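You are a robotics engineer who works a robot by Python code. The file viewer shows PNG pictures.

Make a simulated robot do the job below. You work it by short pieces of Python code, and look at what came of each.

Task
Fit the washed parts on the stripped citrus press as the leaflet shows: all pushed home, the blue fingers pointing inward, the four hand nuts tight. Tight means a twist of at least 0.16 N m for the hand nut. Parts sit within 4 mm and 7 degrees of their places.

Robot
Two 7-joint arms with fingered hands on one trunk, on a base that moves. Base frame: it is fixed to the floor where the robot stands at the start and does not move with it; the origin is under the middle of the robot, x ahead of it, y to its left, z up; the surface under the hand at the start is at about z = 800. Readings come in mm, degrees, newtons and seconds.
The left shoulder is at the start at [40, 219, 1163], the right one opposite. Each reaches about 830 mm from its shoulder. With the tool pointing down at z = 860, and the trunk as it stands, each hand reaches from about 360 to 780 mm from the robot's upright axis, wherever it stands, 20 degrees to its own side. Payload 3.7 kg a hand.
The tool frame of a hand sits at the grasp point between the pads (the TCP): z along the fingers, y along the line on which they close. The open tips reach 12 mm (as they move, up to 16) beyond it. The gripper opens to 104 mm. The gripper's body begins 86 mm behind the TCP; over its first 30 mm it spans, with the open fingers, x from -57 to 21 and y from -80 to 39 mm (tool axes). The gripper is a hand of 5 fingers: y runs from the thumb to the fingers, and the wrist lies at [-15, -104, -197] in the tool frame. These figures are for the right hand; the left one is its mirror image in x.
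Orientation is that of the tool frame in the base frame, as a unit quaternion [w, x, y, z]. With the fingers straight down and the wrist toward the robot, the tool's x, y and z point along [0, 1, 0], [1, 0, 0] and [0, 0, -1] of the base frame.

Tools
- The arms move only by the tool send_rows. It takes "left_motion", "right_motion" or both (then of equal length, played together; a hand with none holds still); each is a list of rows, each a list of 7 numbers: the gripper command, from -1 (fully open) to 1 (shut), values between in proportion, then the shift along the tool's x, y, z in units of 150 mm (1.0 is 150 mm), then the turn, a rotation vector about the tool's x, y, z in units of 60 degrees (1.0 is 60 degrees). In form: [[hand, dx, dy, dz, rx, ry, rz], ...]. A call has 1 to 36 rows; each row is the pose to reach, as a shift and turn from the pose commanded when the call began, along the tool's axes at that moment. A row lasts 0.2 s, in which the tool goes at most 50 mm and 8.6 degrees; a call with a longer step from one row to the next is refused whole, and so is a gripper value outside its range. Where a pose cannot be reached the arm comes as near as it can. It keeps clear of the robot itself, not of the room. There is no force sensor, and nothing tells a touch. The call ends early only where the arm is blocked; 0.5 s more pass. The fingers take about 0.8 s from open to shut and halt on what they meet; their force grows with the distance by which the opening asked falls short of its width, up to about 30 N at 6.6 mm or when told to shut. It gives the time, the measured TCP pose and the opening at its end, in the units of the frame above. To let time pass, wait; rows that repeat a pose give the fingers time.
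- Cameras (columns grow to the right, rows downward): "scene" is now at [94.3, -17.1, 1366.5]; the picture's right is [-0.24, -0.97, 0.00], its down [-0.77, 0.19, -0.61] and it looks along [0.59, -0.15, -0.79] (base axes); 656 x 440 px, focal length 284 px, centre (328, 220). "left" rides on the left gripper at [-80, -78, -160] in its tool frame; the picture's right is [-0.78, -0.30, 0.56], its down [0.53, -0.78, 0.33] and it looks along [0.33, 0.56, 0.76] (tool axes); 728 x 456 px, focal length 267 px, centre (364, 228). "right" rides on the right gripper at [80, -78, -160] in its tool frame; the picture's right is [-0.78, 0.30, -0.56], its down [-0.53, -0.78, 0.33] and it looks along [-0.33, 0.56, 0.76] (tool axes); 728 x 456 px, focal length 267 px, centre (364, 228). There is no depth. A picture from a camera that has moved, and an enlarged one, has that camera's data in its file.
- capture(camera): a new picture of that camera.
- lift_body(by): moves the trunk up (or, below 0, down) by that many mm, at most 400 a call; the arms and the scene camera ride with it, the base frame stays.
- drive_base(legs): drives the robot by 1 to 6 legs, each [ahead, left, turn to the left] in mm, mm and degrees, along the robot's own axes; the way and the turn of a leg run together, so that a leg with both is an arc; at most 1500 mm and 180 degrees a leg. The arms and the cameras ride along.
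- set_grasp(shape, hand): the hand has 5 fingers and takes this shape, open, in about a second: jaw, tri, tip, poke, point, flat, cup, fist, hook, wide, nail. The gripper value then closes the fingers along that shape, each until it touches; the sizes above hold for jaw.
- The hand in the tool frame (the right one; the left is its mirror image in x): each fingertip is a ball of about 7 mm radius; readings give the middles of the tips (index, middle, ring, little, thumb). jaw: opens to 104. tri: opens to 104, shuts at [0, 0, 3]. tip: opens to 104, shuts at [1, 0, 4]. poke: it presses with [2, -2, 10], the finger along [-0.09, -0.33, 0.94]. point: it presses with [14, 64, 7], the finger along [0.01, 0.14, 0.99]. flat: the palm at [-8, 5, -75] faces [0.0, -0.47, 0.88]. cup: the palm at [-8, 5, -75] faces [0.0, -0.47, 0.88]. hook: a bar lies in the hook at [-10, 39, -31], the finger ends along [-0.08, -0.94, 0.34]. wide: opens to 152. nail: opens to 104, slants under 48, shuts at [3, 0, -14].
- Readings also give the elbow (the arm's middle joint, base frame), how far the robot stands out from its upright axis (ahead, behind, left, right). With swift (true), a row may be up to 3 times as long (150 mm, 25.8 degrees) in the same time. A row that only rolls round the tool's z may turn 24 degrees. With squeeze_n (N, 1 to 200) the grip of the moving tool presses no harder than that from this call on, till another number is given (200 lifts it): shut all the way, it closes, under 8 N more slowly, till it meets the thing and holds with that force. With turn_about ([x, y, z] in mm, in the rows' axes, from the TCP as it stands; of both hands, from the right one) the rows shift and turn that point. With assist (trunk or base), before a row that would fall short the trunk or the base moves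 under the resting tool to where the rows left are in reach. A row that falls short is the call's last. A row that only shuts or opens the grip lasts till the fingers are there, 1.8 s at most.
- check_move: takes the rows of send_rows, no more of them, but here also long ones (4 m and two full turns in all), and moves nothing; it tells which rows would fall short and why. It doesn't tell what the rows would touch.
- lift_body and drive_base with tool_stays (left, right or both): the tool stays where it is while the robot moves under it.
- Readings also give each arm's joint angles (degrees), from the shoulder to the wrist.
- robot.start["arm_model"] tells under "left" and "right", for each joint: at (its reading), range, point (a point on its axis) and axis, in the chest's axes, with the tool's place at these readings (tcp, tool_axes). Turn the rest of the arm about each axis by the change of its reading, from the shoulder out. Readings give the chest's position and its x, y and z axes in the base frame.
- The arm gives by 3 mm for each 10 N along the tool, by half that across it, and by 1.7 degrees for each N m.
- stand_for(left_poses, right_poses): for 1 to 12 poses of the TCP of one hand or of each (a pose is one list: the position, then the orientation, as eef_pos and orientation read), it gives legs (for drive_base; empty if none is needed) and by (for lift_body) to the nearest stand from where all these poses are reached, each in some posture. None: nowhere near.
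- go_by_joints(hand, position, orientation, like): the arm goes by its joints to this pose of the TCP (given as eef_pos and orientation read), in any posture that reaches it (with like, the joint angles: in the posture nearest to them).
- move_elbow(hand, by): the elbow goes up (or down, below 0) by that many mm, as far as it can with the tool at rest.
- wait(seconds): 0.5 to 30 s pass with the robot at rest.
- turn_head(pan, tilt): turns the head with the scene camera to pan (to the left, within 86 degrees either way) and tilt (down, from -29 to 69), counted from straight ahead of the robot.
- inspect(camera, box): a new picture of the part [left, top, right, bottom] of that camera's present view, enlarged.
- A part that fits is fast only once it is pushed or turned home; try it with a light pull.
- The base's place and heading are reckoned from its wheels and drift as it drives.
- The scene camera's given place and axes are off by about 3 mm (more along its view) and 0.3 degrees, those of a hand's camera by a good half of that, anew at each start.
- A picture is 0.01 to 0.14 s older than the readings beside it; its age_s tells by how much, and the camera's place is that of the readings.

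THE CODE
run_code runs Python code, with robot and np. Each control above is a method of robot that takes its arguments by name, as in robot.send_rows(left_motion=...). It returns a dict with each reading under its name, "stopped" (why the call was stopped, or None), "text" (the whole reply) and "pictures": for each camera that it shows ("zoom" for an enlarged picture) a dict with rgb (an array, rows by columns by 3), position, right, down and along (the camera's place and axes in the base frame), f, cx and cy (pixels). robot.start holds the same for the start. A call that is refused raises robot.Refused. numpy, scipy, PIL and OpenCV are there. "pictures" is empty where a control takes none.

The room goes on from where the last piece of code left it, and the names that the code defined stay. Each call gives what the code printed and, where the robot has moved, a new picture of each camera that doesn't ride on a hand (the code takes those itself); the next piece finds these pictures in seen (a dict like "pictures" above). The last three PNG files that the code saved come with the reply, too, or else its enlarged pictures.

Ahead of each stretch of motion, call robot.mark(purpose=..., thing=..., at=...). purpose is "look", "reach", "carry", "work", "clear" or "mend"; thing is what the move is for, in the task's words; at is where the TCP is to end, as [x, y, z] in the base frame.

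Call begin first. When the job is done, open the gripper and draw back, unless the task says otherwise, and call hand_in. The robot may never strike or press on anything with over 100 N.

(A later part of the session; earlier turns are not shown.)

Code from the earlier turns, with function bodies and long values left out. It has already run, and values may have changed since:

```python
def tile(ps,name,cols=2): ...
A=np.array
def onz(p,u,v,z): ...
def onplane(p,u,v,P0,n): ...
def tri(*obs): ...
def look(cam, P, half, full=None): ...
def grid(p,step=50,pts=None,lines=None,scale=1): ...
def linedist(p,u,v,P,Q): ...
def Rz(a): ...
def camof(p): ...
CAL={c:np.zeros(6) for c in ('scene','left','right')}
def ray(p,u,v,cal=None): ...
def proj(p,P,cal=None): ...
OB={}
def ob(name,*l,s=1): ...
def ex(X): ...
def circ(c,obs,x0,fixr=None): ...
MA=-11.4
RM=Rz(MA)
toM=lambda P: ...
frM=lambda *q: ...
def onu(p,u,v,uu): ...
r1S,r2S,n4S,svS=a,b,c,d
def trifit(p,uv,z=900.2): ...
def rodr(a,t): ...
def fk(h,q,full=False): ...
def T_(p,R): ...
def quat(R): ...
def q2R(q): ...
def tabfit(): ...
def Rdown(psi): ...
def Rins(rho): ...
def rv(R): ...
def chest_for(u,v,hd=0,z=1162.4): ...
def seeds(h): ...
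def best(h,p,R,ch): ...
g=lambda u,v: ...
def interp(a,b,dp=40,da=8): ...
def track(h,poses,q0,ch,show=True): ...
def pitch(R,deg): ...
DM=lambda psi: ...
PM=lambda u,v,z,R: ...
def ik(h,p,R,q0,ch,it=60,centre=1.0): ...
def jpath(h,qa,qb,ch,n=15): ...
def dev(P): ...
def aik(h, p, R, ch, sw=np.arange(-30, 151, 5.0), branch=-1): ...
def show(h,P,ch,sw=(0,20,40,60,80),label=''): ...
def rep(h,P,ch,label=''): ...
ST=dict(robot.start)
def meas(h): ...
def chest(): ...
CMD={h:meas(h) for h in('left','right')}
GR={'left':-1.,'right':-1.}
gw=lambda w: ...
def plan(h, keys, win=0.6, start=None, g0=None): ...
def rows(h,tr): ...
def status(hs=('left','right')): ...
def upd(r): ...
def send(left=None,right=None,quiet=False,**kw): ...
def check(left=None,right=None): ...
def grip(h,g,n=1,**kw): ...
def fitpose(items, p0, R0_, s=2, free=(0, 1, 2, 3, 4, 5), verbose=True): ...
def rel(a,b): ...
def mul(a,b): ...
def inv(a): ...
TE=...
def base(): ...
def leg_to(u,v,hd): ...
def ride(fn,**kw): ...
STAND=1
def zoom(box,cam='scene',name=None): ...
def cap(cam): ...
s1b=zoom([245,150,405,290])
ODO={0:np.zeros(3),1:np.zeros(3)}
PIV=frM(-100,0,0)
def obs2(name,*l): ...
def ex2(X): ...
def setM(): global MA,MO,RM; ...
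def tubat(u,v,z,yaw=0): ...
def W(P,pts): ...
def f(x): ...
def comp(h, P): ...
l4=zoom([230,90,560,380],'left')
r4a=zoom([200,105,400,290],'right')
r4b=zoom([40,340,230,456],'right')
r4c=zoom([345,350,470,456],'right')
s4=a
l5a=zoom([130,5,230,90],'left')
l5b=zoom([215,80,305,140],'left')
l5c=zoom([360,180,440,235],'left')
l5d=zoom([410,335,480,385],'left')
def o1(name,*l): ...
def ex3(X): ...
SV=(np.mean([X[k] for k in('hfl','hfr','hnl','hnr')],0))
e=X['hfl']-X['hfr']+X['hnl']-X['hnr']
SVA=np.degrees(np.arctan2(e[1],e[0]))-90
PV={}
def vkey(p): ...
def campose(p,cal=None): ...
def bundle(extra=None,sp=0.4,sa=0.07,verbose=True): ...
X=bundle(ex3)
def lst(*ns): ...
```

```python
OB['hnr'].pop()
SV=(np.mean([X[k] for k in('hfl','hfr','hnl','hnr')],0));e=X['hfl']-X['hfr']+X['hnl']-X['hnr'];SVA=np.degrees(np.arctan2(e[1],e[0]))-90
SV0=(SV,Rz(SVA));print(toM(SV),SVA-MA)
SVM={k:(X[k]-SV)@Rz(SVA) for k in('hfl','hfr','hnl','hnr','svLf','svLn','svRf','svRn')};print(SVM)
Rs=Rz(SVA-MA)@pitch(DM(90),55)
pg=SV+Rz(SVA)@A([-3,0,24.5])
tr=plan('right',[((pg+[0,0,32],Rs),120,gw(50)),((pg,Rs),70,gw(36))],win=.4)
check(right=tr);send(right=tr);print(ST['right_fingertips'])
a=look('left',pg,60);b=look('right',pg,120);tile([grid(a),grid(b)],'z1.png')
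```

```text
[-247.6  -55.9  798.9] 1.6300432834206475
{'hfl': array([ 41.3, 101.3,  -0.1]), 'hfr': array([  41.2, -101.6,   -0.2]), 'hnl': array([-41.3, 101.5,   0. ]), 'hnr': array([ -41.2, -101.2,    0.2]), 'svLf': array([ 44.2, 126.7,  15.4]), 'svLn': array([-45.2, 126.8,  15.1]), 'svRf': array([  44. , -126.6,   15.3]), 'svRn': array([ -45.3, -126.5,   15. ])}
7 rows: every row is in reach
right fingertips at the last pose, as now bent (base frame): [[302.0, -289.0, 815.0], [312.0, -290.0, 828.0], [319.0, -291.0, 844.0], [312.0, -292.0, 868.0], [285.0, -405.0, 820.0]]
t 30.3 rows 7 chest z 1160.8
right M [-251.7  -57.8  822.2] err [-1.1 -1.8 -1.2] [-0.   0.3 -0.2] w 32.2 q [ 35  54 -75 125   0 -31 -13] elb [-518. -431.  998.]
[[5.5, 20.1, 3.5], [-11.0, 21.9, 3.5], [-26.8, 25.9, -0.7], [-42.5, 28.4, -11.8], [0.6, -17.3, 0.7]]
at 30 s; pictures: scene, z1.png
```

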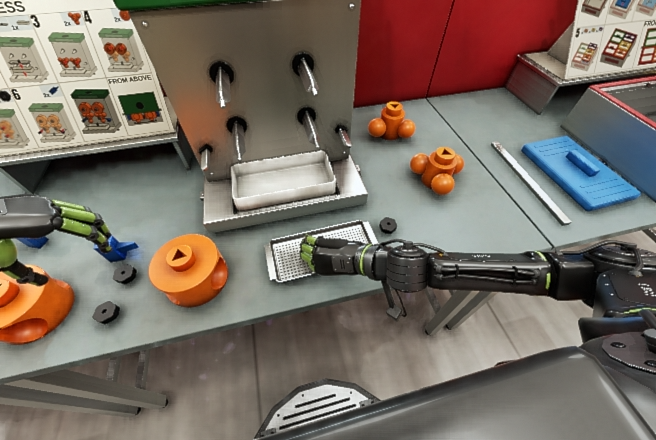

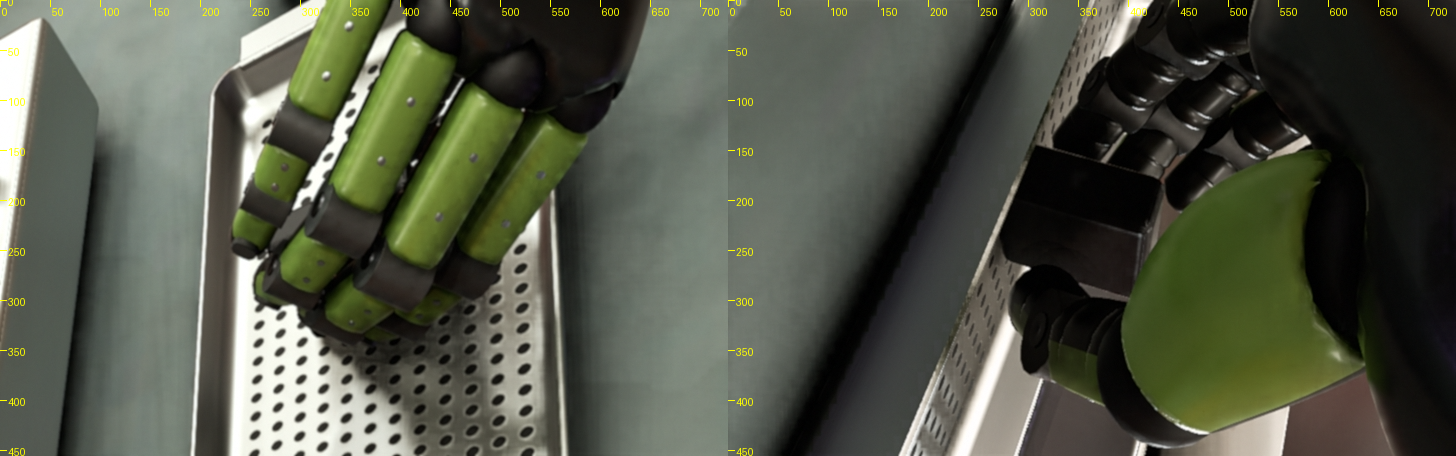

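```python
grip('right',1.0);print(ST['right_fingertips'])
Hsv=rel(meas('right'),SV0)
def svat(u,v,z,yaw=0): return mul((frM(u,v,z),Rz(MA+yaw)),inv(Hsv))
robot.mark(purpose='carry',thing='sieve',at=svat(-65,1,878)[0].tolist())
p,R=CMD['right']
tr=plan('right',[((p+[0,0,25],R),70,None),(svat(-222,-35,895),130,None),(svat(-190,-5,915),130,None)])
check(right=tr);send(right=tr);print(ST['right_fingertips'])
Ps=mul(meas('right'),Hsv)
pts=W(Ps,SVM.values())
s6=look('scene',Ps[0],75);l6=look('left',Ps[0],120);r6=cap('right')
grid(s6,pts=pts,scale=2).save('z1.png');grid(l6,pts=pts,scale=2).save('z2.png');grid(r6,pts=pts,scale=2).save('z3.png')
```

```text
t 32.0 rows 1 chest z 1160.8
right M [-251.7  -57.8  822.7] err [-1.1 -1.8 -0.7] [-0.2  0.1 -0. ] w 6.8 q [ 35  54 -75 125   0 -31 -13] elb [-515. -433.  999.]
[[5.5, 11.5, 4.2], [-11.3, 10.9, 3.5], [-27.5, 7.0, 0.1], [-42.9, 8.2, -12.1], [0.9, -10.9, 2.1]]
10 rows: every row is in reach
right fingertips at the last pose, as now bent (base frame): [[361.0, -297.0, 930.0], [370.0, -300.0, 943.0], [375.0, -305.0, 960.0], [375.0, -304.0, 979.0], [357.0, -320.0, 935.0]]
t 34.4 rows 10 chest z 1162.2
right M [-194.5   -7.7  936.8] err [-0.3 -0.9 -2. ] [-0.2  0.1 -0.2] w 5.8 q [ 57  44 -74 126  24 -49 -18] elb [-430. -391. 1033.]
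[[4.4, 12.2, 5.1], [-10.4, 11.0, 3.7], [-28.2, 5.3, 0.1], [-42.9, 8.2, -12.1], [0.9, -10.9, 2.1]]
at 34 s; pictures: scene, z1.png, z2.png, z3.png
```

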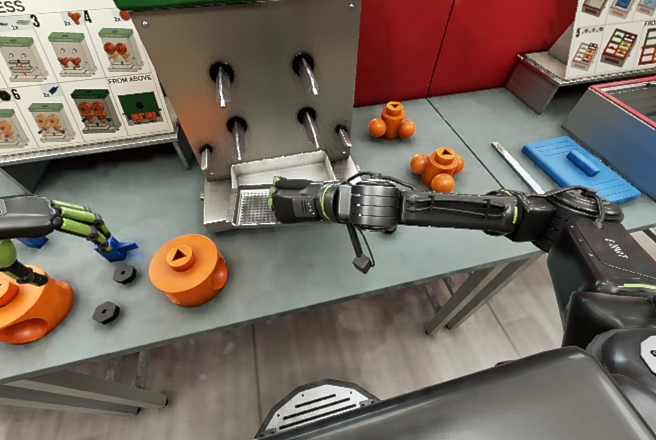

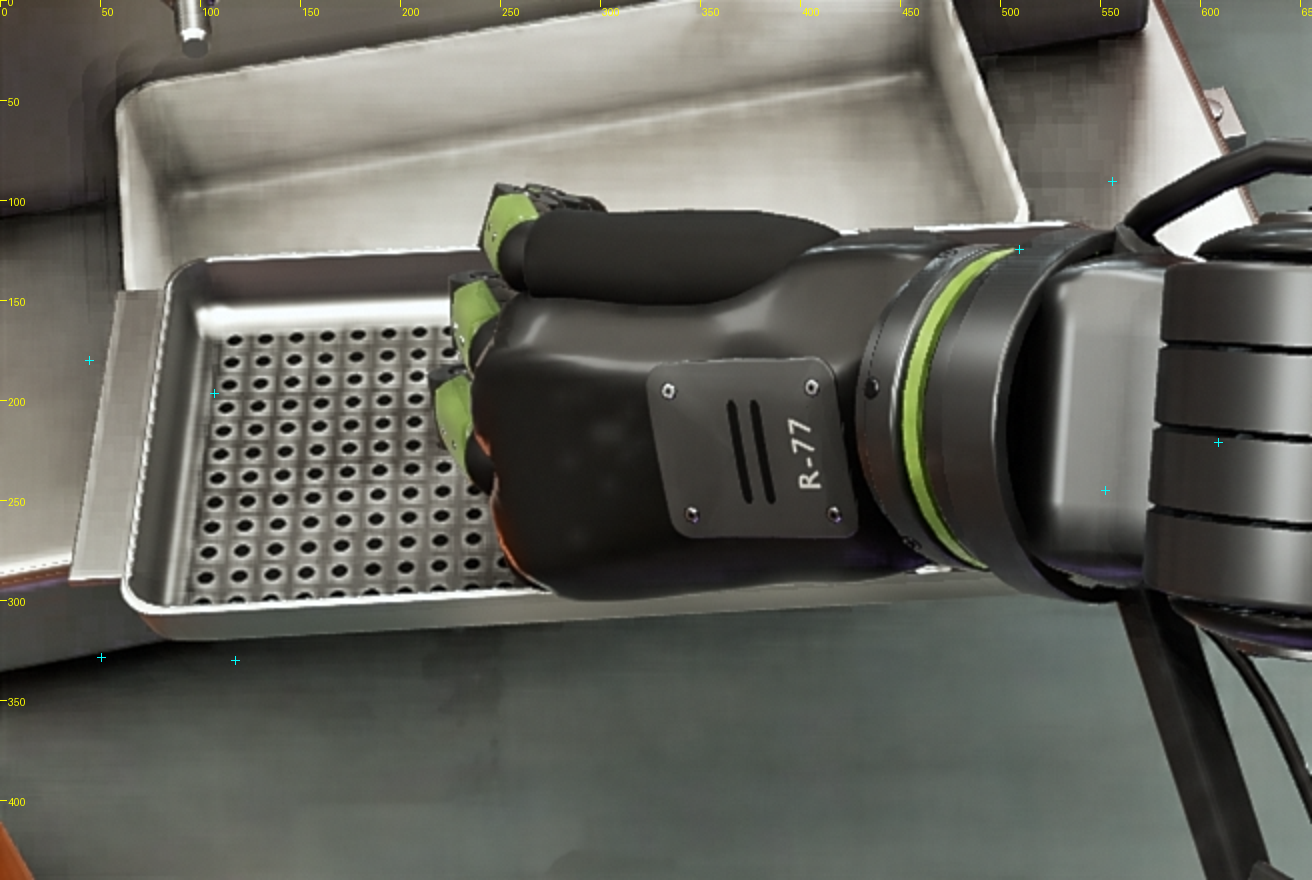

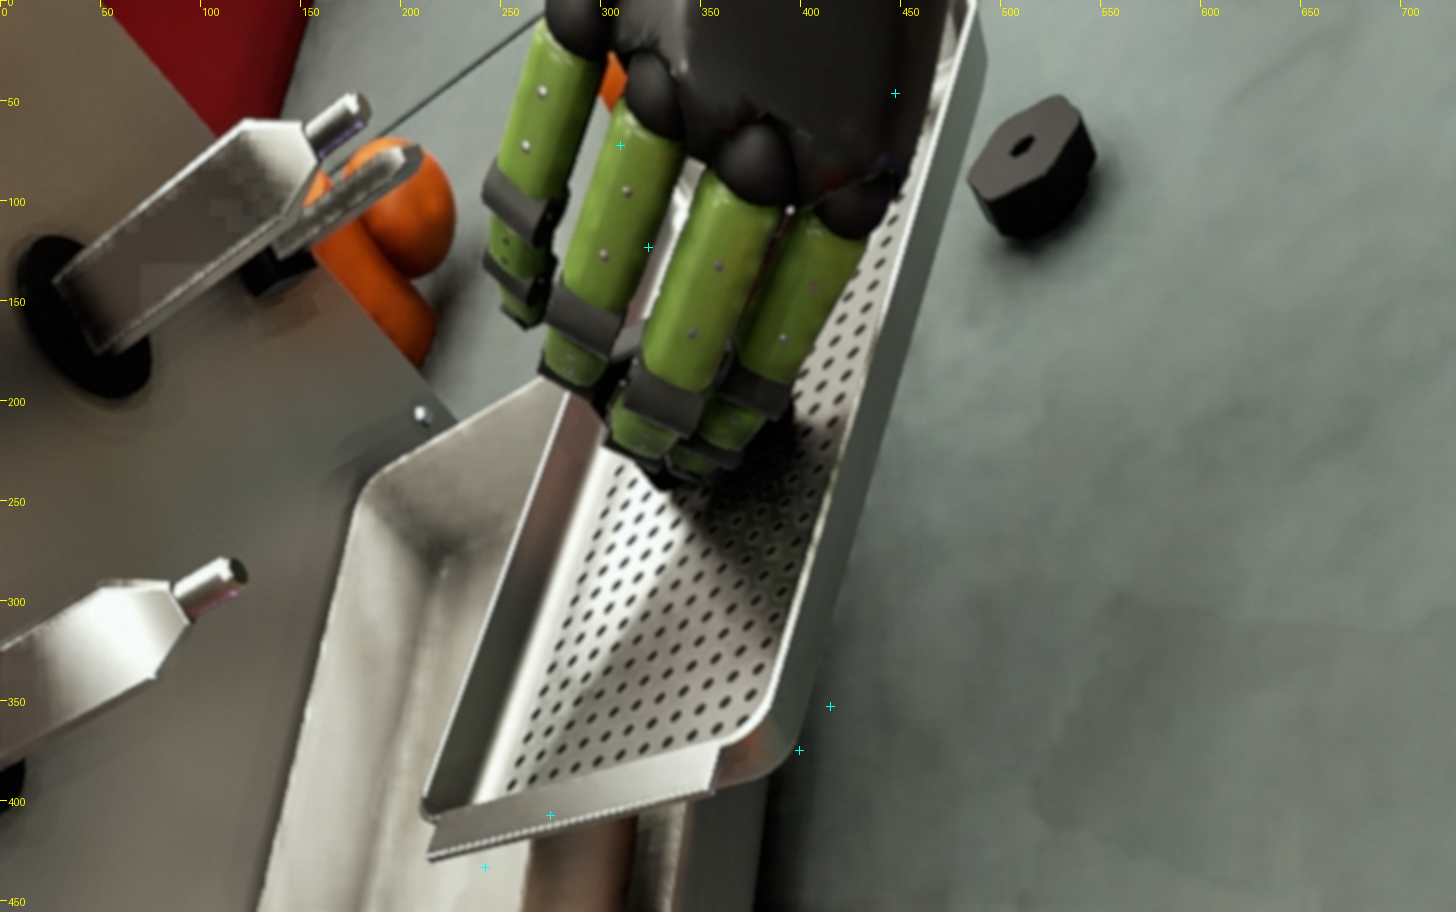

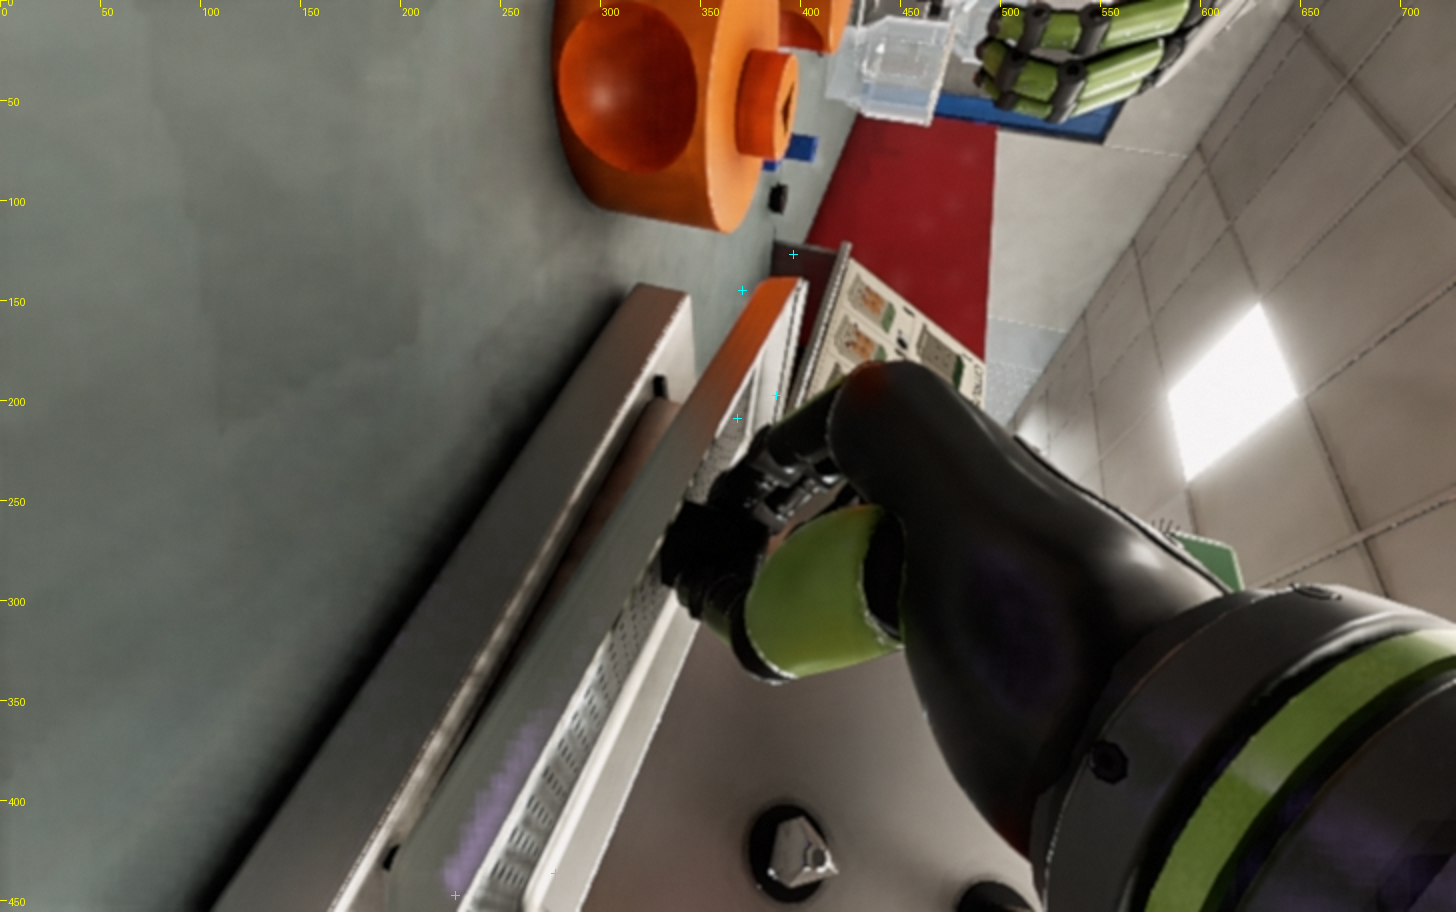

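```python
print([(onz(s1b,u/2,v/2,SV[2]+15.2)-SV)@Rz(SVA) for u,v in[(340,561),(850,445),(400,826),(950,688)]])
sw_=56.2
SL={'far':([sw_,0,15.2],[sw_,1,15.2]),'near':([-sw_,0,15.2],[-sw_,1,15.2])}
it=[('p',SVM['svLf'],s6,119,291),('p',SVM['svLn'],s6,69,579),('p',SVM['hfl'],s6,234,340),('l',SL['far'],s6,220,256),('l',SL['far'],s6,1040,221),('l',SL['near'],s6,180,613),('l',SL['near'],s6,540,594),
('p',SVM['svLf'],l6,427,861),('p',SVM['svLn'],l6,713,793),('l',SL['far'],l6,560,398),('l',SL['far'],l6,426,785),('l',SL['near'],l6,972,30),('l',SL['near'],l6,777,700)]
Ps=fitpose(it,*Ps);print(toM(Ps[0]),np.degrees(rv(RM.T@Ps[1])))
Hsv=rel(meas('right'),Ps)
for z in (900,878): P=svat(-65.5,0.9,z);print(toM(P[0]),RM.T@P[1])
rep('right',P,chest())
```

```text
[array([ 54.8, 100.2,  15.2]), array([ 55. , -99.8,  15.2]), array([-56.4,  97.8,  15.2]), array([-56.8, -98.4,  15.2])]
res [-0.4  0.3  0.1  0.4  0.3  0.1  0.5  0.3 -0.2 -0.2  0.1 -0.2 -0.9  0.1 -1.1  0.1  0.1  0.5]
[-189.    -5.   910.4] [ 2.   0.7 -8.6]
[-71.   -1.6 926.4] [[-0.6 -0.1  0.8]
 [-0.1  1.   0.1]
 [-0.8 -0.  -0.6]]
[-71.   -1.6 904.4] [[-0.6 -0.1  0.8]
 [-0.1  1.   0.1]
 [-0.8 -0.  -0.6]]
 sw (np.float64(-20.0), np.float64(135.0)) 35.0 [ 37  18 -33  92  51 -54 -86] 41 [-438. -272.  930.]
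at 34 s; pictures: none, as the robot has not moved
```

```python
Hm=meas('right');W7=A([-15,-104,-197.]);d7=A([0,.602,.798]);n7=A([0,.798,-.602])
def sn(Pt): q=Pt-W7;return A([q[0],q@d7,q@n7])
for u,v in[(905,660),(918,720),(950,780),(1000,828),(1030,852),(1030,905),(1015,440),(1100,510),(1225,595),(1300,587)]:
    o=[]
    for xx in(-15,-40):
        Pw=onplane(r6,u/2,v/2,Hm[0]+Hm[1]@A([xx,0,0]),Hm[1][:,0]);o.append(sn((Pw-Hm[0])@Hm[1]))
    print((u,v),*o)
def svat2(u,v,z,tilt=0): return mul((frM(u,v,z),pitch(RM,tilt)),inv(Hsv))
for tilt in(0,5,9):
  for u,z in[(-100,900),(-80,900),(-65.5,900),(-65.5,890),(-65.5,878+tilt*.8)]:
    P=svat2(u,0.9,z,tilt);print(tilt,u,z,*[sn((frM(*q)-P[0])@P[1]).round() for q in[(-123,-78,996.5),(-106,-72,993),(-91,-66,989)]])
```

```text
(905, 660) [ -0.  143.3 -16. ] [-25.  167.7 -20.2]
(918, 720) [ -0.  131.5 -23.1] [-25.  152.8 -29.2]
(950, 780) [ -0.  118.7 -26.2] [-25.  136.7 -33.1]
(1000, 828) [ -0.  107.2 -25. ] [-25.  122.3 -31.6]
(1030, 852) [  0.  101.8 -23.9] [-25.  115.5 -30.2]
(1030, 905) [ -0.   97.9 -29.3] [-25.  110.6 -37. ]
(1015, 440) [ -0.  155.1  42.8] [-25.  182.5  53.8]
(1100, 510) [ -0.  125.7  32.3] [-25.  145.5  40.5]
(1225, 595) [ -0.  100.8  25.6] [-25.  114.2  32. ]
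(1300, 587) [-0.  94.2 30.6] [-25.  105.9  38.3]
0 -100 900 [-24. 125. -59.] [-31. 140. -66.] [-37. 155. -72.]
0 -80 900 [-13. 114. -47.] [-20. 129. -54.] [-26. 143. -60.]
0 -65.5 900 [ -4. 106. -38.] [-12. 121. -45.] [-18. 135. -51.]
0 -65.5 890 [-13. 101. -35.] [-20. 116. -42.] [-26. 130. -48.]
0 -65.5 878.0 [-23.  95. -31.] [-30. 110. -39.] [-36. 125. -45.]
5 -100 900 [-30. 129. -64.] [-36. 145. -71.] [-40. 160. -77.]
5 -80 900 [-20. 117. -51.] [-26. 133. -59.] [-31. 148. -65.]
5 -65.5 900 [-13. 108. -42.] [-19. 124. -49.] [-24. 139. -55.]
5 -65.5 890 [-22. 104. -40.] [-28. 120. -47.] [-32. 135. -53.]
5 -65.5 882.0 [-29. 100. -38.] [-35. 116. -45.] [-39. 131. -51.]
9 -100 900 [-34. 133. -68.] [-39. 149. -75.] [-42. 164. -81.]
9 -80 900 [-26. 120. -55.] [-31. 136. -62.] [-34. 151. -68.]
9 -65.5 900 [-20. 111. -45.] [-24. 127. -53.] [-28. 142. -59.]
9 -65.5 890 [-29. 107. -43.] [-33. 123. -51.] [-37. 138. -57.]
9 -65.5 885.2 [-33. 105. -42.] [-38. 121. -50.] [-41. 136. -56.]
at 34 s; pictures: none, as the robot has not moved
```

```python
tr=plan('right',[(svat2(-150,0.9,914,5),70,None,20),(svat2(-66,0.9,905,5),70,None)],win=.5)
check(right=tr);send(right=tr);print(ST['right_fingertips'])
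Ps=mul(meas('right'),Hsv);print(toM(Ps[0]),np.degrees(rv(RM.T@Ps[1])))
pts=W(Ps,SVM.values())
s6=look('scene',Ps[0],75);l6=look('left',Ps[0]+[0,0,30],130);r6=cap('right')
grid(s6,pts=pts,scale=2).save('z1.png');grid(l6,pts=pts,scale=2).save('z2.png');grid(r6,pts=pts).save('z3.png')
```

```text
12 rows: every row is in reach
right fingertips at the last pose, as now bent (base frame): [[480.0, -316.0, 921.0], [486.0, -316.0, 935.0], [492.0, -321.0, 953.0], [489.0, -318.0, 971.0], [478.0, -338.0, 927.0]]
t 37.1 rows 12 chest z 1161.9
right M [-73.3  -3.2 929.3] err [ 0.5 -1.5 -1.5] [-0.   0.   0.2] w 5.8 q [ 72  38 -86  97  47 -23 -43] elb [-386. -368. 1082.]
[[4.4, 11.2, 3.8], [-10.4, 11.0, 3.7], [-28.2, 5.3, 0.1], [-42.9, 8.2, -12.1], [0.0, -10.8, 2.0]]
[-65.5  -0.6 903.5] [-0.  -5.   0.2]
at 37 s; pictures: scene, z1.png, z2.png, z3.png
```

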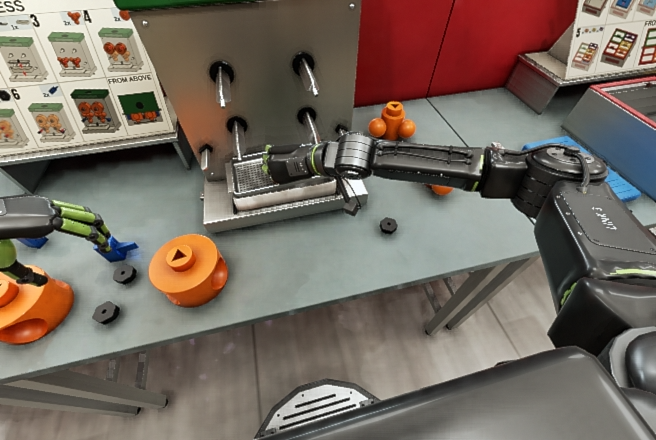

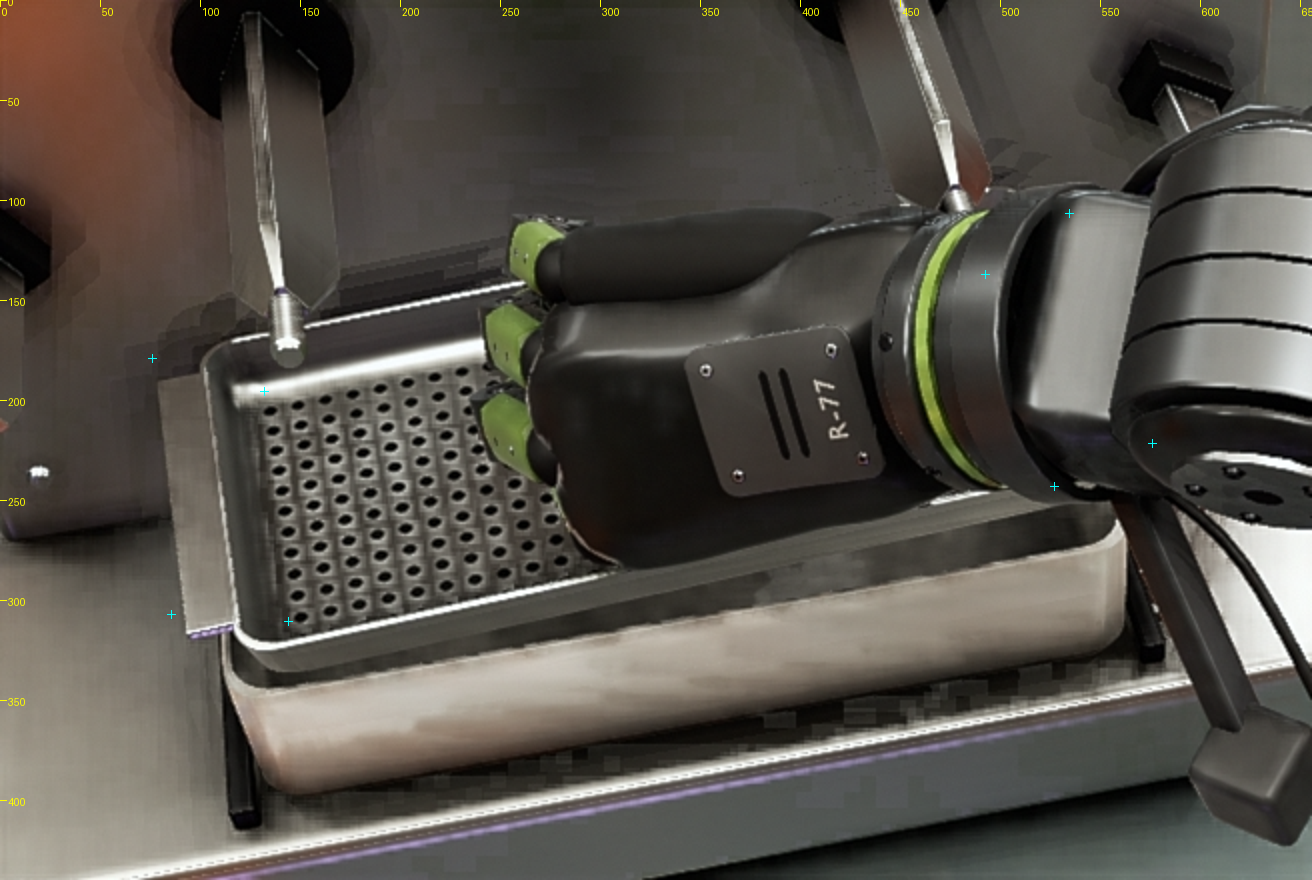

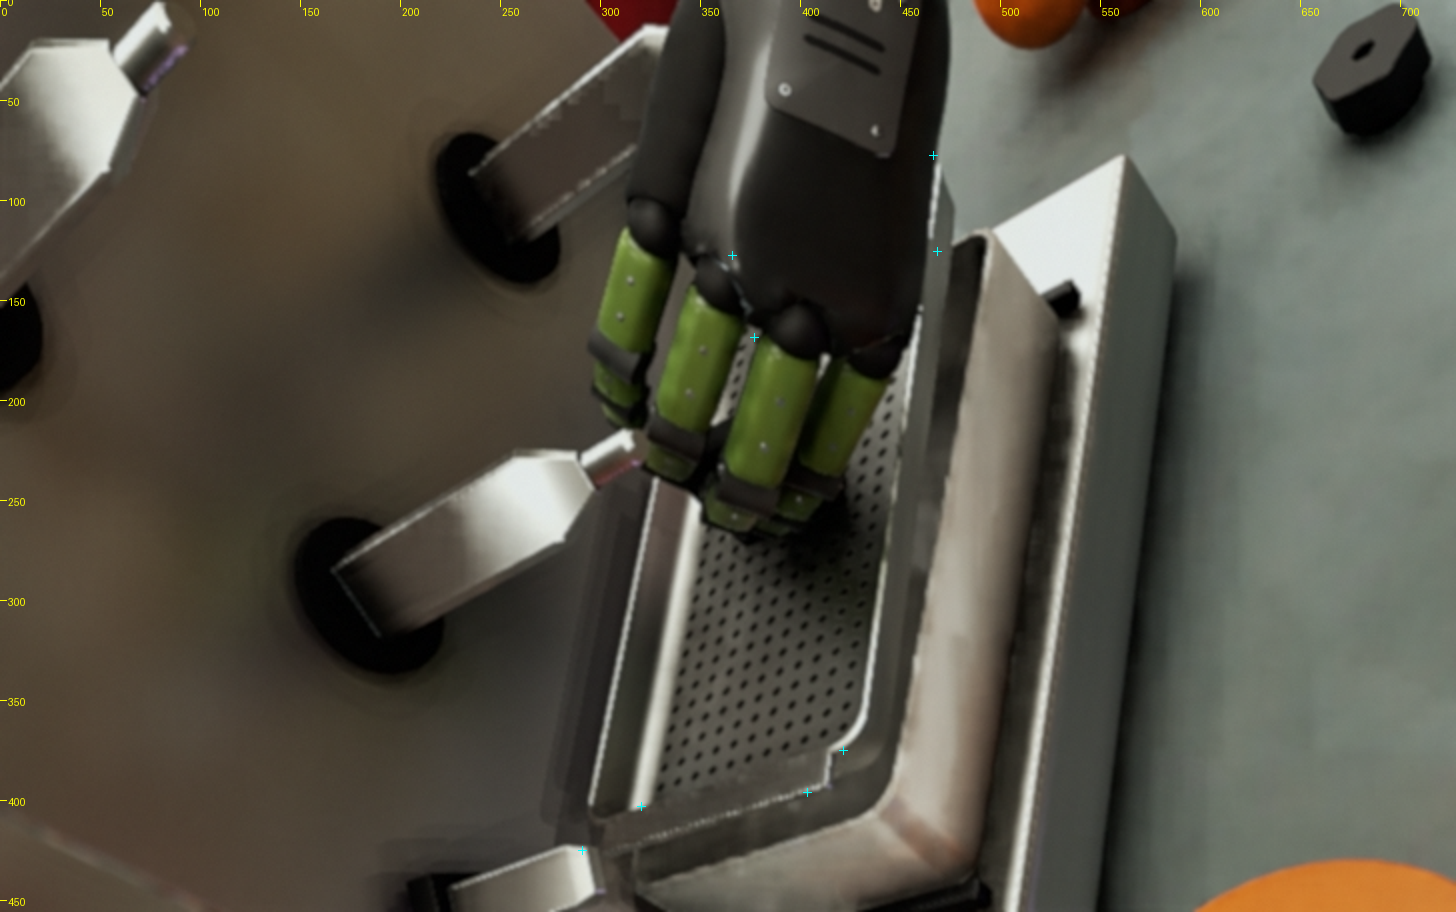

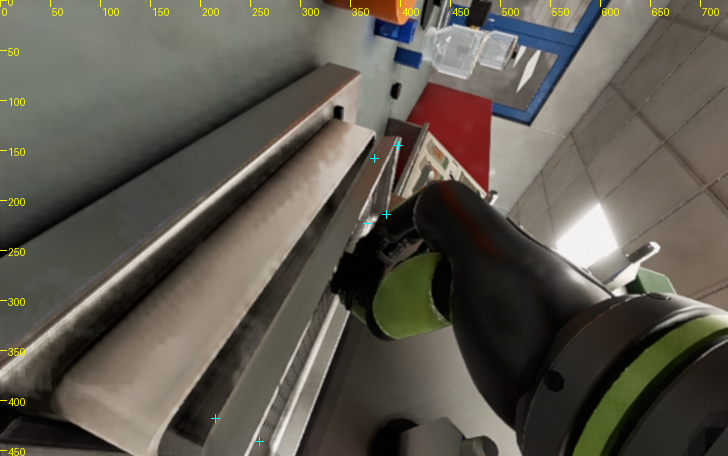

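```python
SL={'far':([55.5,0,15.2],[55.5,1,15.2]),'near':([-56.2,0,15.2],[-56.2,1,15.2])}
it=[('p',SVM['svLf'],s6,158,381),('p',SVM['svLn'],s6,186,634),('p',SVM['hfl'],s6,270,411),('p',SVM['hnl'],s6,301,617),('l',SL['far'],s6,240,337),('l',SL['far'],s6,510,282),('l',SL['near'],s6,290,647),('l',SL['near'],s6,600,578),('l',SL['near'],s6,940,506),
('p',SVM['svLn'],l6,827,787),('l',SL['far'],l6,652,485),('l',SL['far'],l6,590,795),('l',SL['near'],l6,941,185),('l',SL['near'],l6,870,700),('l',SL['near'],r6,2*258,2*445),('l',SL['near'],r6,2*375,2*194)]
Ps=fitpose(it,*Ps);print(toM(Ps[0]),np.degrees(rv(RM.T@Ps[1])))
it=[('l',TE[k],p,u,v) for k,p,u,v in [('near',s6,290,690),('near',s6,1070,558),('nb',s6,310,793),('nb',s6,1070,656),('near',l6,988,260),('near',l6,897,770),('left',l6,850,822),('left',l6,660,882),('near',r6,2*165,2*427),('near',r6,2*365,2*145),('right',l4,840,75),('right',l4,1000,173),('far',l4,520,298),('far',l4,760,72)]]
Pt=fitpose(it,frM(-64,0,849),RM,free=(0,1,2,5));print(toM(Pt[0]),np.degrees(rv(RM.T@Pt[1])))
```

```text
res [ 0.2  0.  -1.3  0.2  0.6 -0.2 -0.7  5.5  0.3  0.1  0.4 -0.1  0.2  0.2 -0.8 -0.1 -0.2  0.2  0.3 -0.  -2.2]
[-71.4  -2.3 907.3] [-2.7 -4.   0.6]
res [-0.2  0.3  0.4 -0.  -1.5 -0.7 -0.3 -0.3 -0.9  0.4  0.3  0.1  0.6  0.6]
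[-64.3   0.8 850. ] [ 0.   0.  -0.4]
at 37 s; pictures: none, as the robot has not moved
```

```python
TUBP=Pt
it=[('p',SVM['svLf'],s6,158,381),('p',SVM['svLn'],s6,186,634),('p',SVM['hfl'],s6,270,411),('l',SL['far'],s6,240,337),('l',SL['far'],s6,510,282),('l',SL['near'],s6,290,647),('l',SL['near'],s6,600,578),('l',SL['near'],s6,940,506),
('p',SVM['svLn'],l6,827,787),('l',SL['far'],l6,652,485),('l',SL['far'],l6,590,795),('l',SL['near'],l6,941,185),('l',SL['near'],l6,870,700),('l',SL['near'],r6,2*258,2*445)]
Ps=fitpose(it,*Ps);print(toM(Ps[0]),np.degrees(rv(RM.T@Ps[1])))
Hsv=rel(meas('right'),Ps)
def svat2(u,v,z,tilt=0): return mul((frM(u,v,z),pitch(Rz(MA-0.4),tilt)),inv(Hsv))
for z in(900,890,882):
    P=svat2(-64.8,0.8,z,5);print(z,*[sn((frM(*q)-P[0])@P[1]).round() for q in[(-123,-78,996.5),(-106,-72,993),(-91,-66,989)]])
```

```text
res [ 0.   0.1 -1.5  0.3  0.4 -0.2  0.3  0.1  0.3 -0.2  0.1  0.2 -0.1 -0.1 -0.2  0.2  0.1 -0.2]
[-71.1  -2.  907.1] [-2.8 -4.1  0.5]
900 [-19. 104. -35.] [-24. 120. -43.] [-28. 135. -49.]
890 [-28. 100. -33.] [-33. 116. -40.] [-37. 131. -46.]
882 [-35.  97. -30.] [-40. 113. -38.] [-44. 128. -44.]
at 37 s; pictures: none, as the robot has not moved
```

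```python
send(right=plan('right',[(comp('right',svat2(-65,0.8,902,4.5)),25,None,10),(comp('right',svat2(-65,0.8,888,4.5)),25,None)],win=.3));print(ST['right_fingertips'])
Ps=mul(meas('right'),Hsv);print(toM(Ps[0]),np.degrees(rv(RM.T@Ps[1])))
pts=W(Ps,SVM.values())
s6=look('scene',Ps[0],75);l6=look('left',Ps[0]+[0,0,30],130);r6=cap('right')
grid(s6,pts=pts,scale=2).save('z1.png');tile([grid(l6,pts=pts),grid(r6,pts=pts)],'z2.png')
```

```text
t 38.9 rows 6 chest z 1161.9
right M [-67.5  -0.9 909. ] err [ 0.3 -1.  -2.6] [-0.2  0.3 -0. ] w 5.8 q [ 67  37 -84  94  43 -19 -41] elb [-391. -361. 1057.]
[[6.3, 10.8, 4.0], [-10.7, 10.3, 4.1], [-28.2, 5.3, 0.1], [-42.9, 8.2, -12.1], [0.0, -10.8, 2.0]]
[-65.3   1.3 886.9] [-0.2 -4.2 -0.6]
at 39 s; pictures: scene, z1.png, z2.png
```

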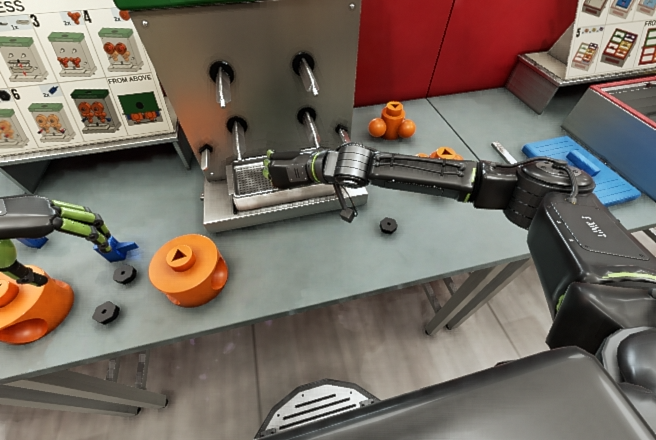

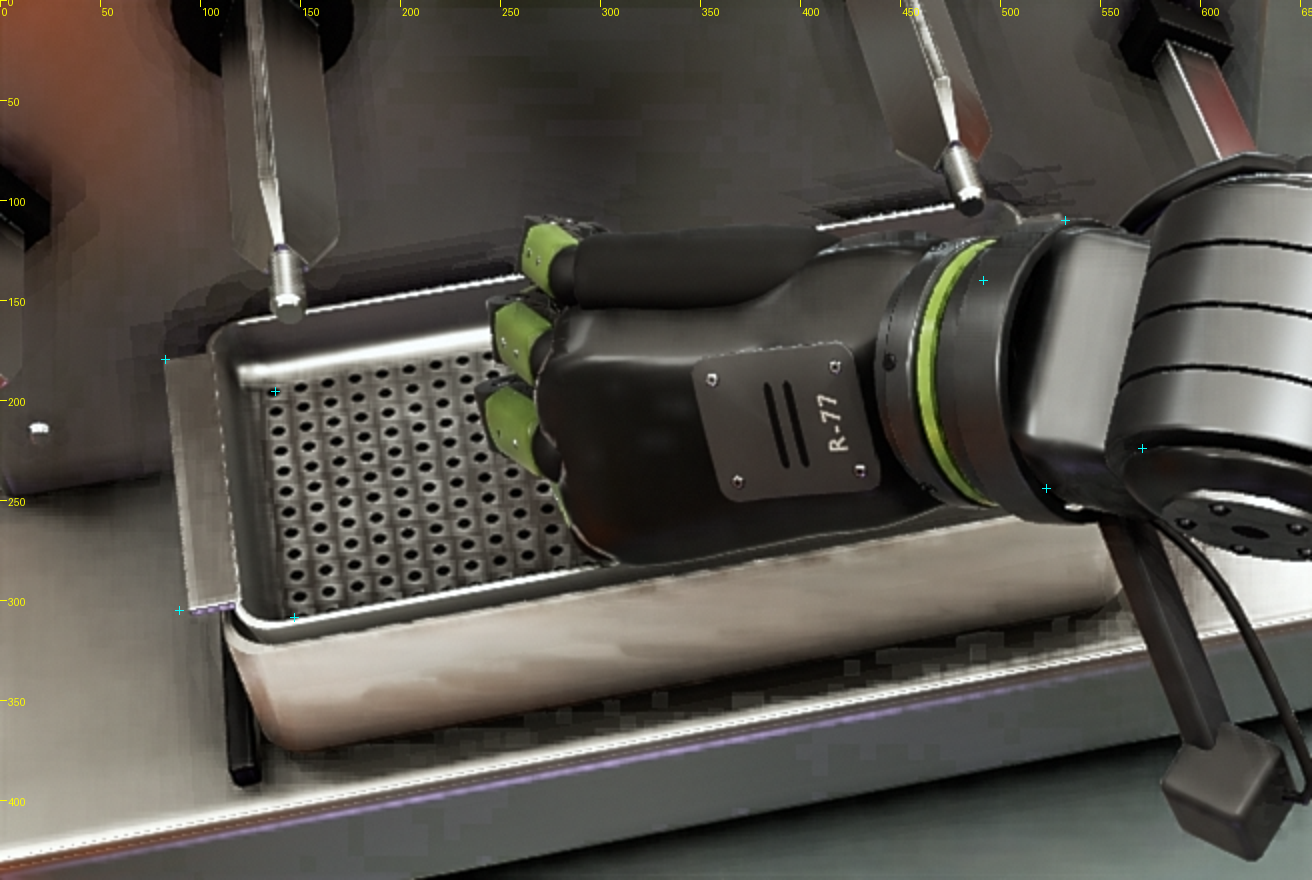

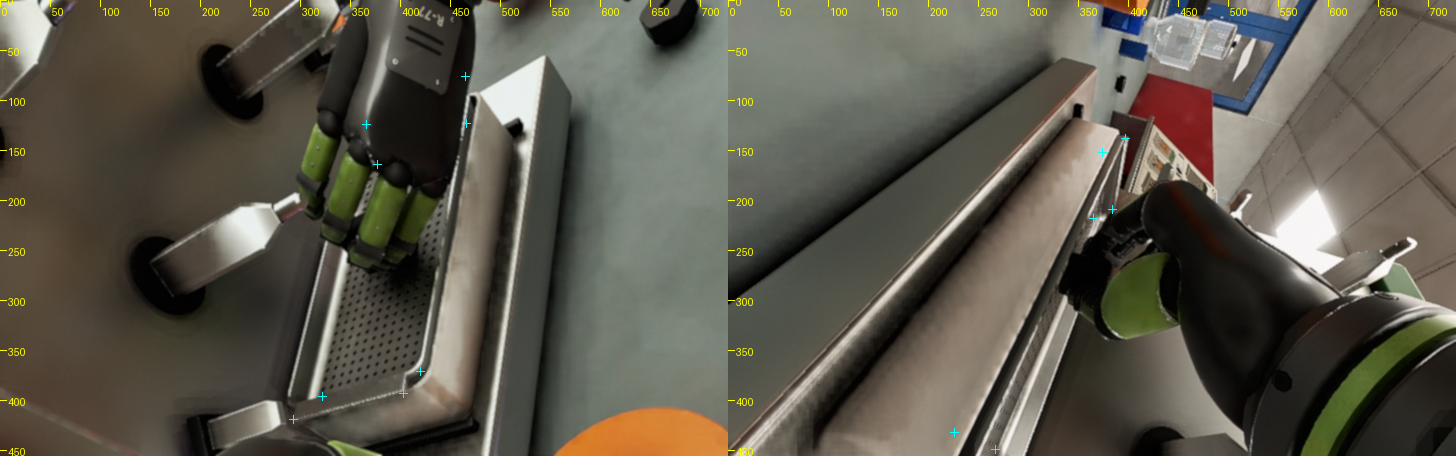

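```python
send(right=plan('right',[(comp('right',svat2(-65,0.8,879.5,3)),25,None,10)],win=.2))
robot.mark(purpose='clear',thing='sieve',at=frM(-200,-120,1000).tolist())
grip('right',gw(38),2)
p,R=CMD['right']
tr=plan('right',[((p-R[:,2]*45,R),80,None),((p-R[:,2]*110+RM@A([0,-15,0]),R),150,gw(70))],win=.4)
send(right=tr)
s7=look('scene',frM(-65,0,890),75);l7=look('left',frM(-65,0,890),110)
Ps=(frM(-64.5,.8,878),Rz(MA-.4));pts=W(Ps,SVM.values())
grid(s7,pts=pts,scale=2).save('z1.png');grid(l7,pts=pts,scale=2).save('z2.png')
```

```text
t 39.9 rows 3 chest z 1162.0
right M [-67.6  -0.3 903.2] err [-0.6  0.1 -1.1] [-0.2  0.2  0.1] w 5.9 q [ 68  36 -86  93  46 -18 -42] elb [-389. -359. 1063.]
t 41.3 rows 2 chest z 1162.0
right M [-68.   -0.3 902.7] err [-0.9  0.2 -1.6] [-0.2  0.1  0.3] w 37.5 q [ 68  37 -86  93  45 -18 -42] elb [-387. -359. 1061.]
t 43.3 rows 8 chest z 1162.2
right M [-162.1  -27.5  956.2] err [-0.7  0.2 -3.3] [-0.2  0.1  0.3] w 70.4 q [ 63  50 -77 120  37 -32 -33] elb [-439. -419. 1068.]
at 43 s; pictures: scene, z1.png, z2.png
```

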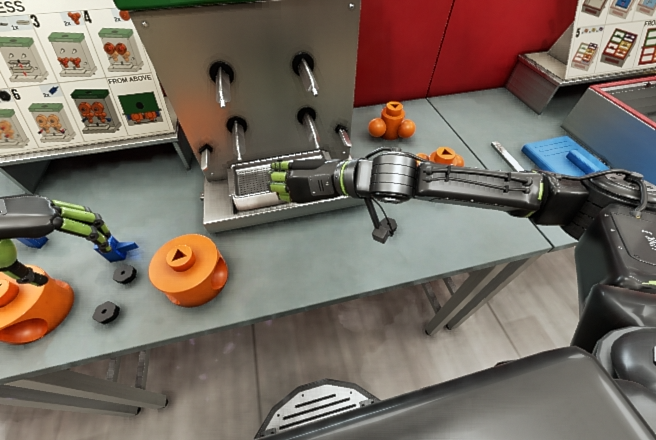

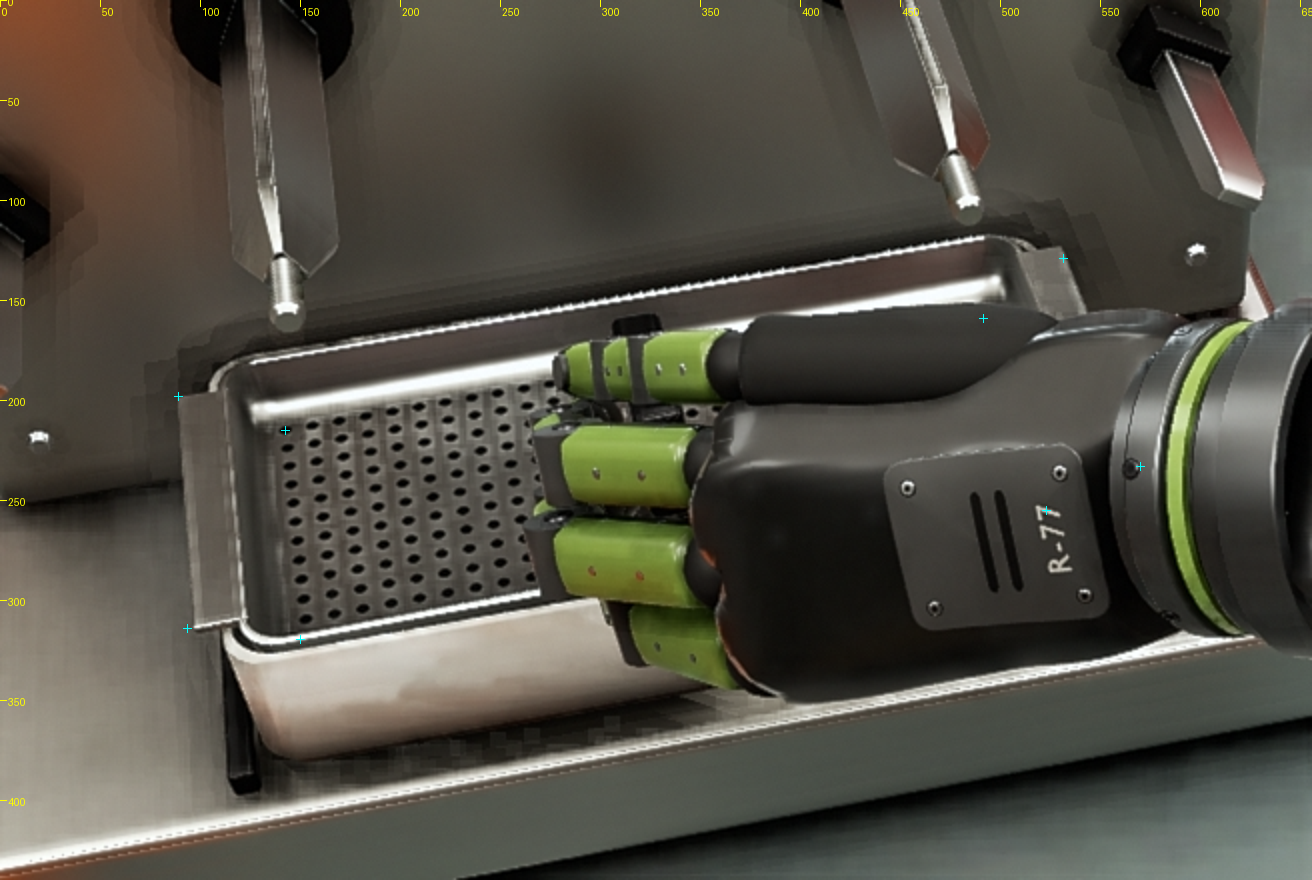

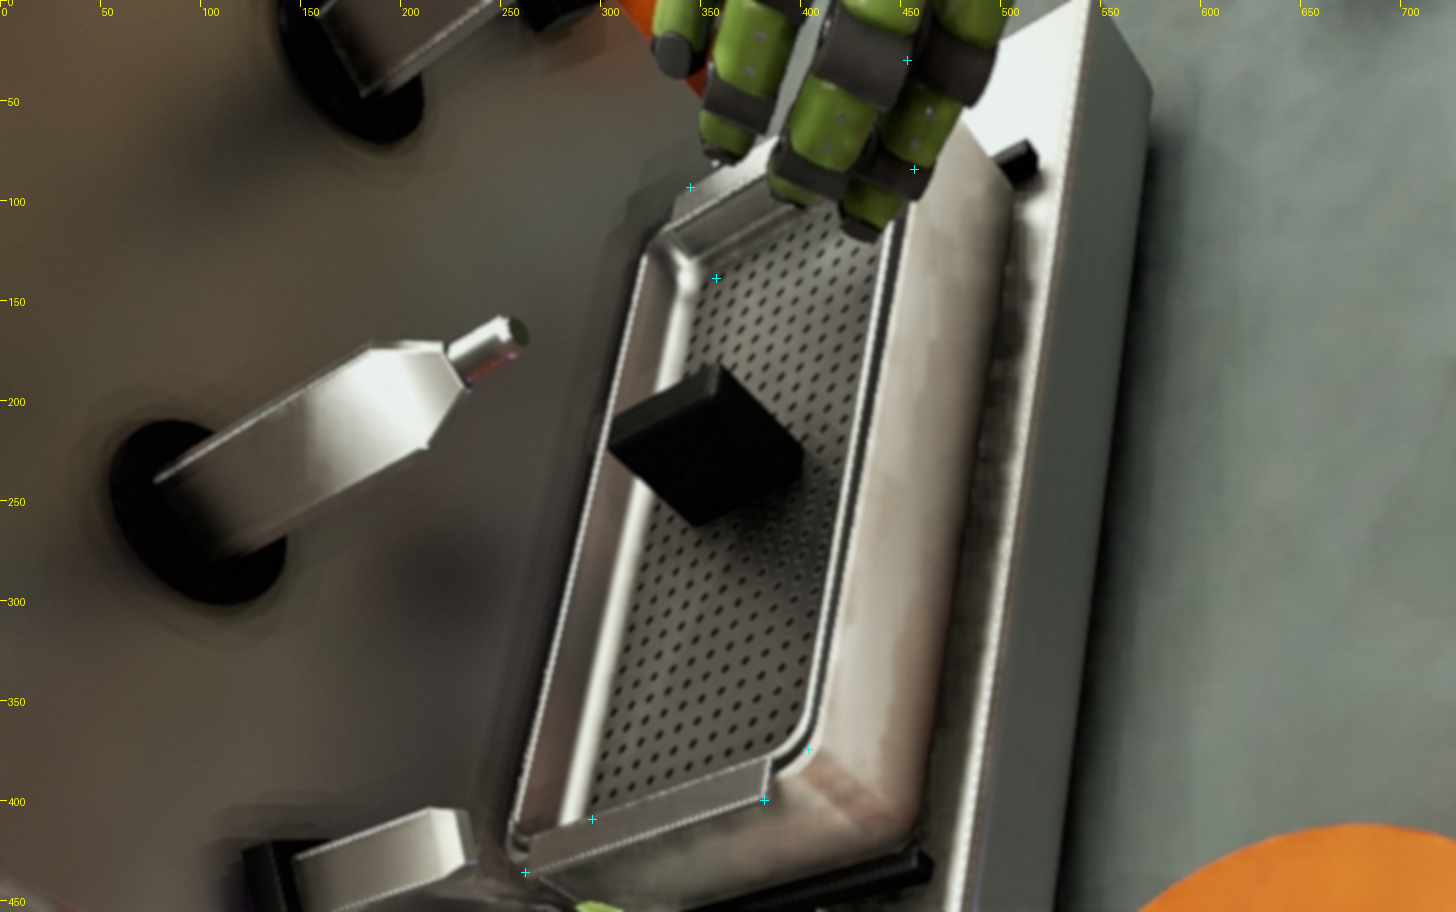

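```python
it=[('p',SVM['svLf'],s7,180,395),('p',SVM['svLn'],s7,194,630),('p',SVM['hfl'],s7,286,429),('p',SVM['svRf'],s7,1059,248),('p',SVM['svLn'],l7,769,795),('p',SVM['svLf'],l7,526,873),('l',SL['far'],l7,645,250),('l',SL['near'],l7,893,215)]
Ps=fitpose(it,*Ps);print('sieve',toM(Ps[0]),np.degrees(rv(RM.T@Ps[1])))
def hub(n):
    q=A([X[n+k] for k in 'abc']);c=q.mean(0);an=np.degrees(np.arctan2(q[:,1]-c[1],q[:,0]-c[0]))-MA
    a=np.degrees(np.angle(np.exp(3j*np.radians(an)).sum()))/3;return c,a,np.linalg.norm(q-c,axis=1)
for n in('r1','r2','d1','d2'): c,a,rr=hub(n);print(n,toM(c),a,rr)
c,a,_=hub('r2')
robot.mark(purpose='reach',thing='ball rotor',at=(c-[0,0,10]).tolist())
old=CMD['right'];r=upd(robot.set_grasp(shape='tri',hand='right'));GR['right']=-1.;print(r['right_fingertips'],r['right_width']);status(['right'])
Rg=DM(10)
tr=plan('right',[(PM(-205,-150,985,pitch(DM(65),38)),200,None),((c+[0,0,70]+RM@A([-15,15,0]),Rg),200,gw(80)),((c+[0,0,28],Rg),100,gw(70))])
check(right=tr)
```

```text
res [-0.4  0.6  0.2 -0.3 -0.   0.   0.1 -0.3 -0.4  0.   0.1 -0.   0.  -0.8]
sieve [-62.   -0.1 877.8] [-0.1 -0.3  0.8]
r1 [ 141.9 -373.1  896.2] 41.96052222124962 [16.5 16.6 16.2]
r2 [ -95.  -416.7  896.2] -15.78897372228178 [16.8 16.6 16.9]
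d1 [-243.2  536.   896.2] -40.004610644216015 [16.5 16.5 16.5]
d2 [-246.3  224.3  896.2] 10.45971548798691 [16.7 16.7 16.7]
[[9.0, 58.1, 2.8], [-8.6, 59.3, 3.8], [-24.9, -7.2, -52.1], [-35.8, -9.4, -57.7], [-0.1, -59.4, 2.5]] 95.6
right M [-161.8  -27.3  956.2] err [-0.4  0.4 -3.3] [-0.2  0.1  0.3] w 95.6 q [ 63  50 -77 120  37 -32 -33] elb [-439. -419. 1068.]
19 rows: every row is in reach
right fingertips at the last pose, as now bent (base frame): [[434.0, -723.0, 919.0], [435.0, -741.0, 918.0], [369.0, -755.0, 975.0], [368.0, -767.0, 980.0], [317.0, -729.0, 920.0]]
at 44 s; pictures: scene
```

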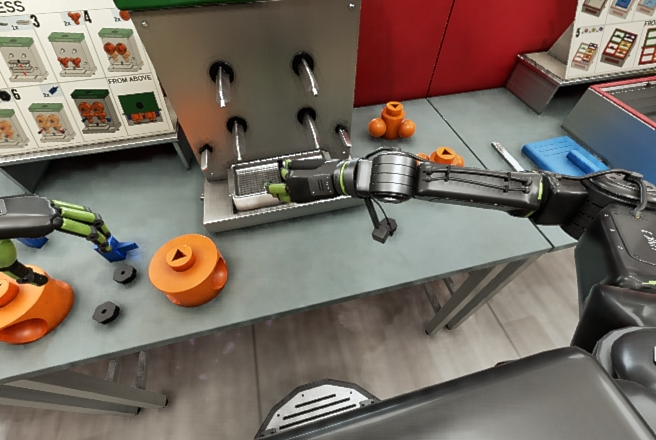

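```python
send(right=tr);print(ST['right_fingertips'])
R=cap('right');r8=look('right',c,70,R);S=cap('scene')
s8=look('scene',frM(-65,0,890),75,S)
grid(r8,pts=[X['r2'+k] for k in 'abc'],scale=2).save('z1.png');grid(R).save('z2.png');grid(s8,pts=W(Ps,SVM.values()),scale=2).save('z3.png')
```

```text
t 51.1 rows 19 chest z 1162.8
right M [ -95.3 -418.3  922.3] err [-0.3 -1.6 -1.9] [0.2 0.  0. ] w 72.9 q [ 67  64 -63  73  82 -56  -5] elb [-489. -463. 1112.]
[[8.0, 42.2, 4.1], [-9.6, 41.6, 3.8], [-24.9, -6.2, -55.2], [-36.4, -8.3, -61.5], [0.4, -43.6, 3.0]]
at 51 s; pictures: scene, z1.png, z2.png, z3.png
```

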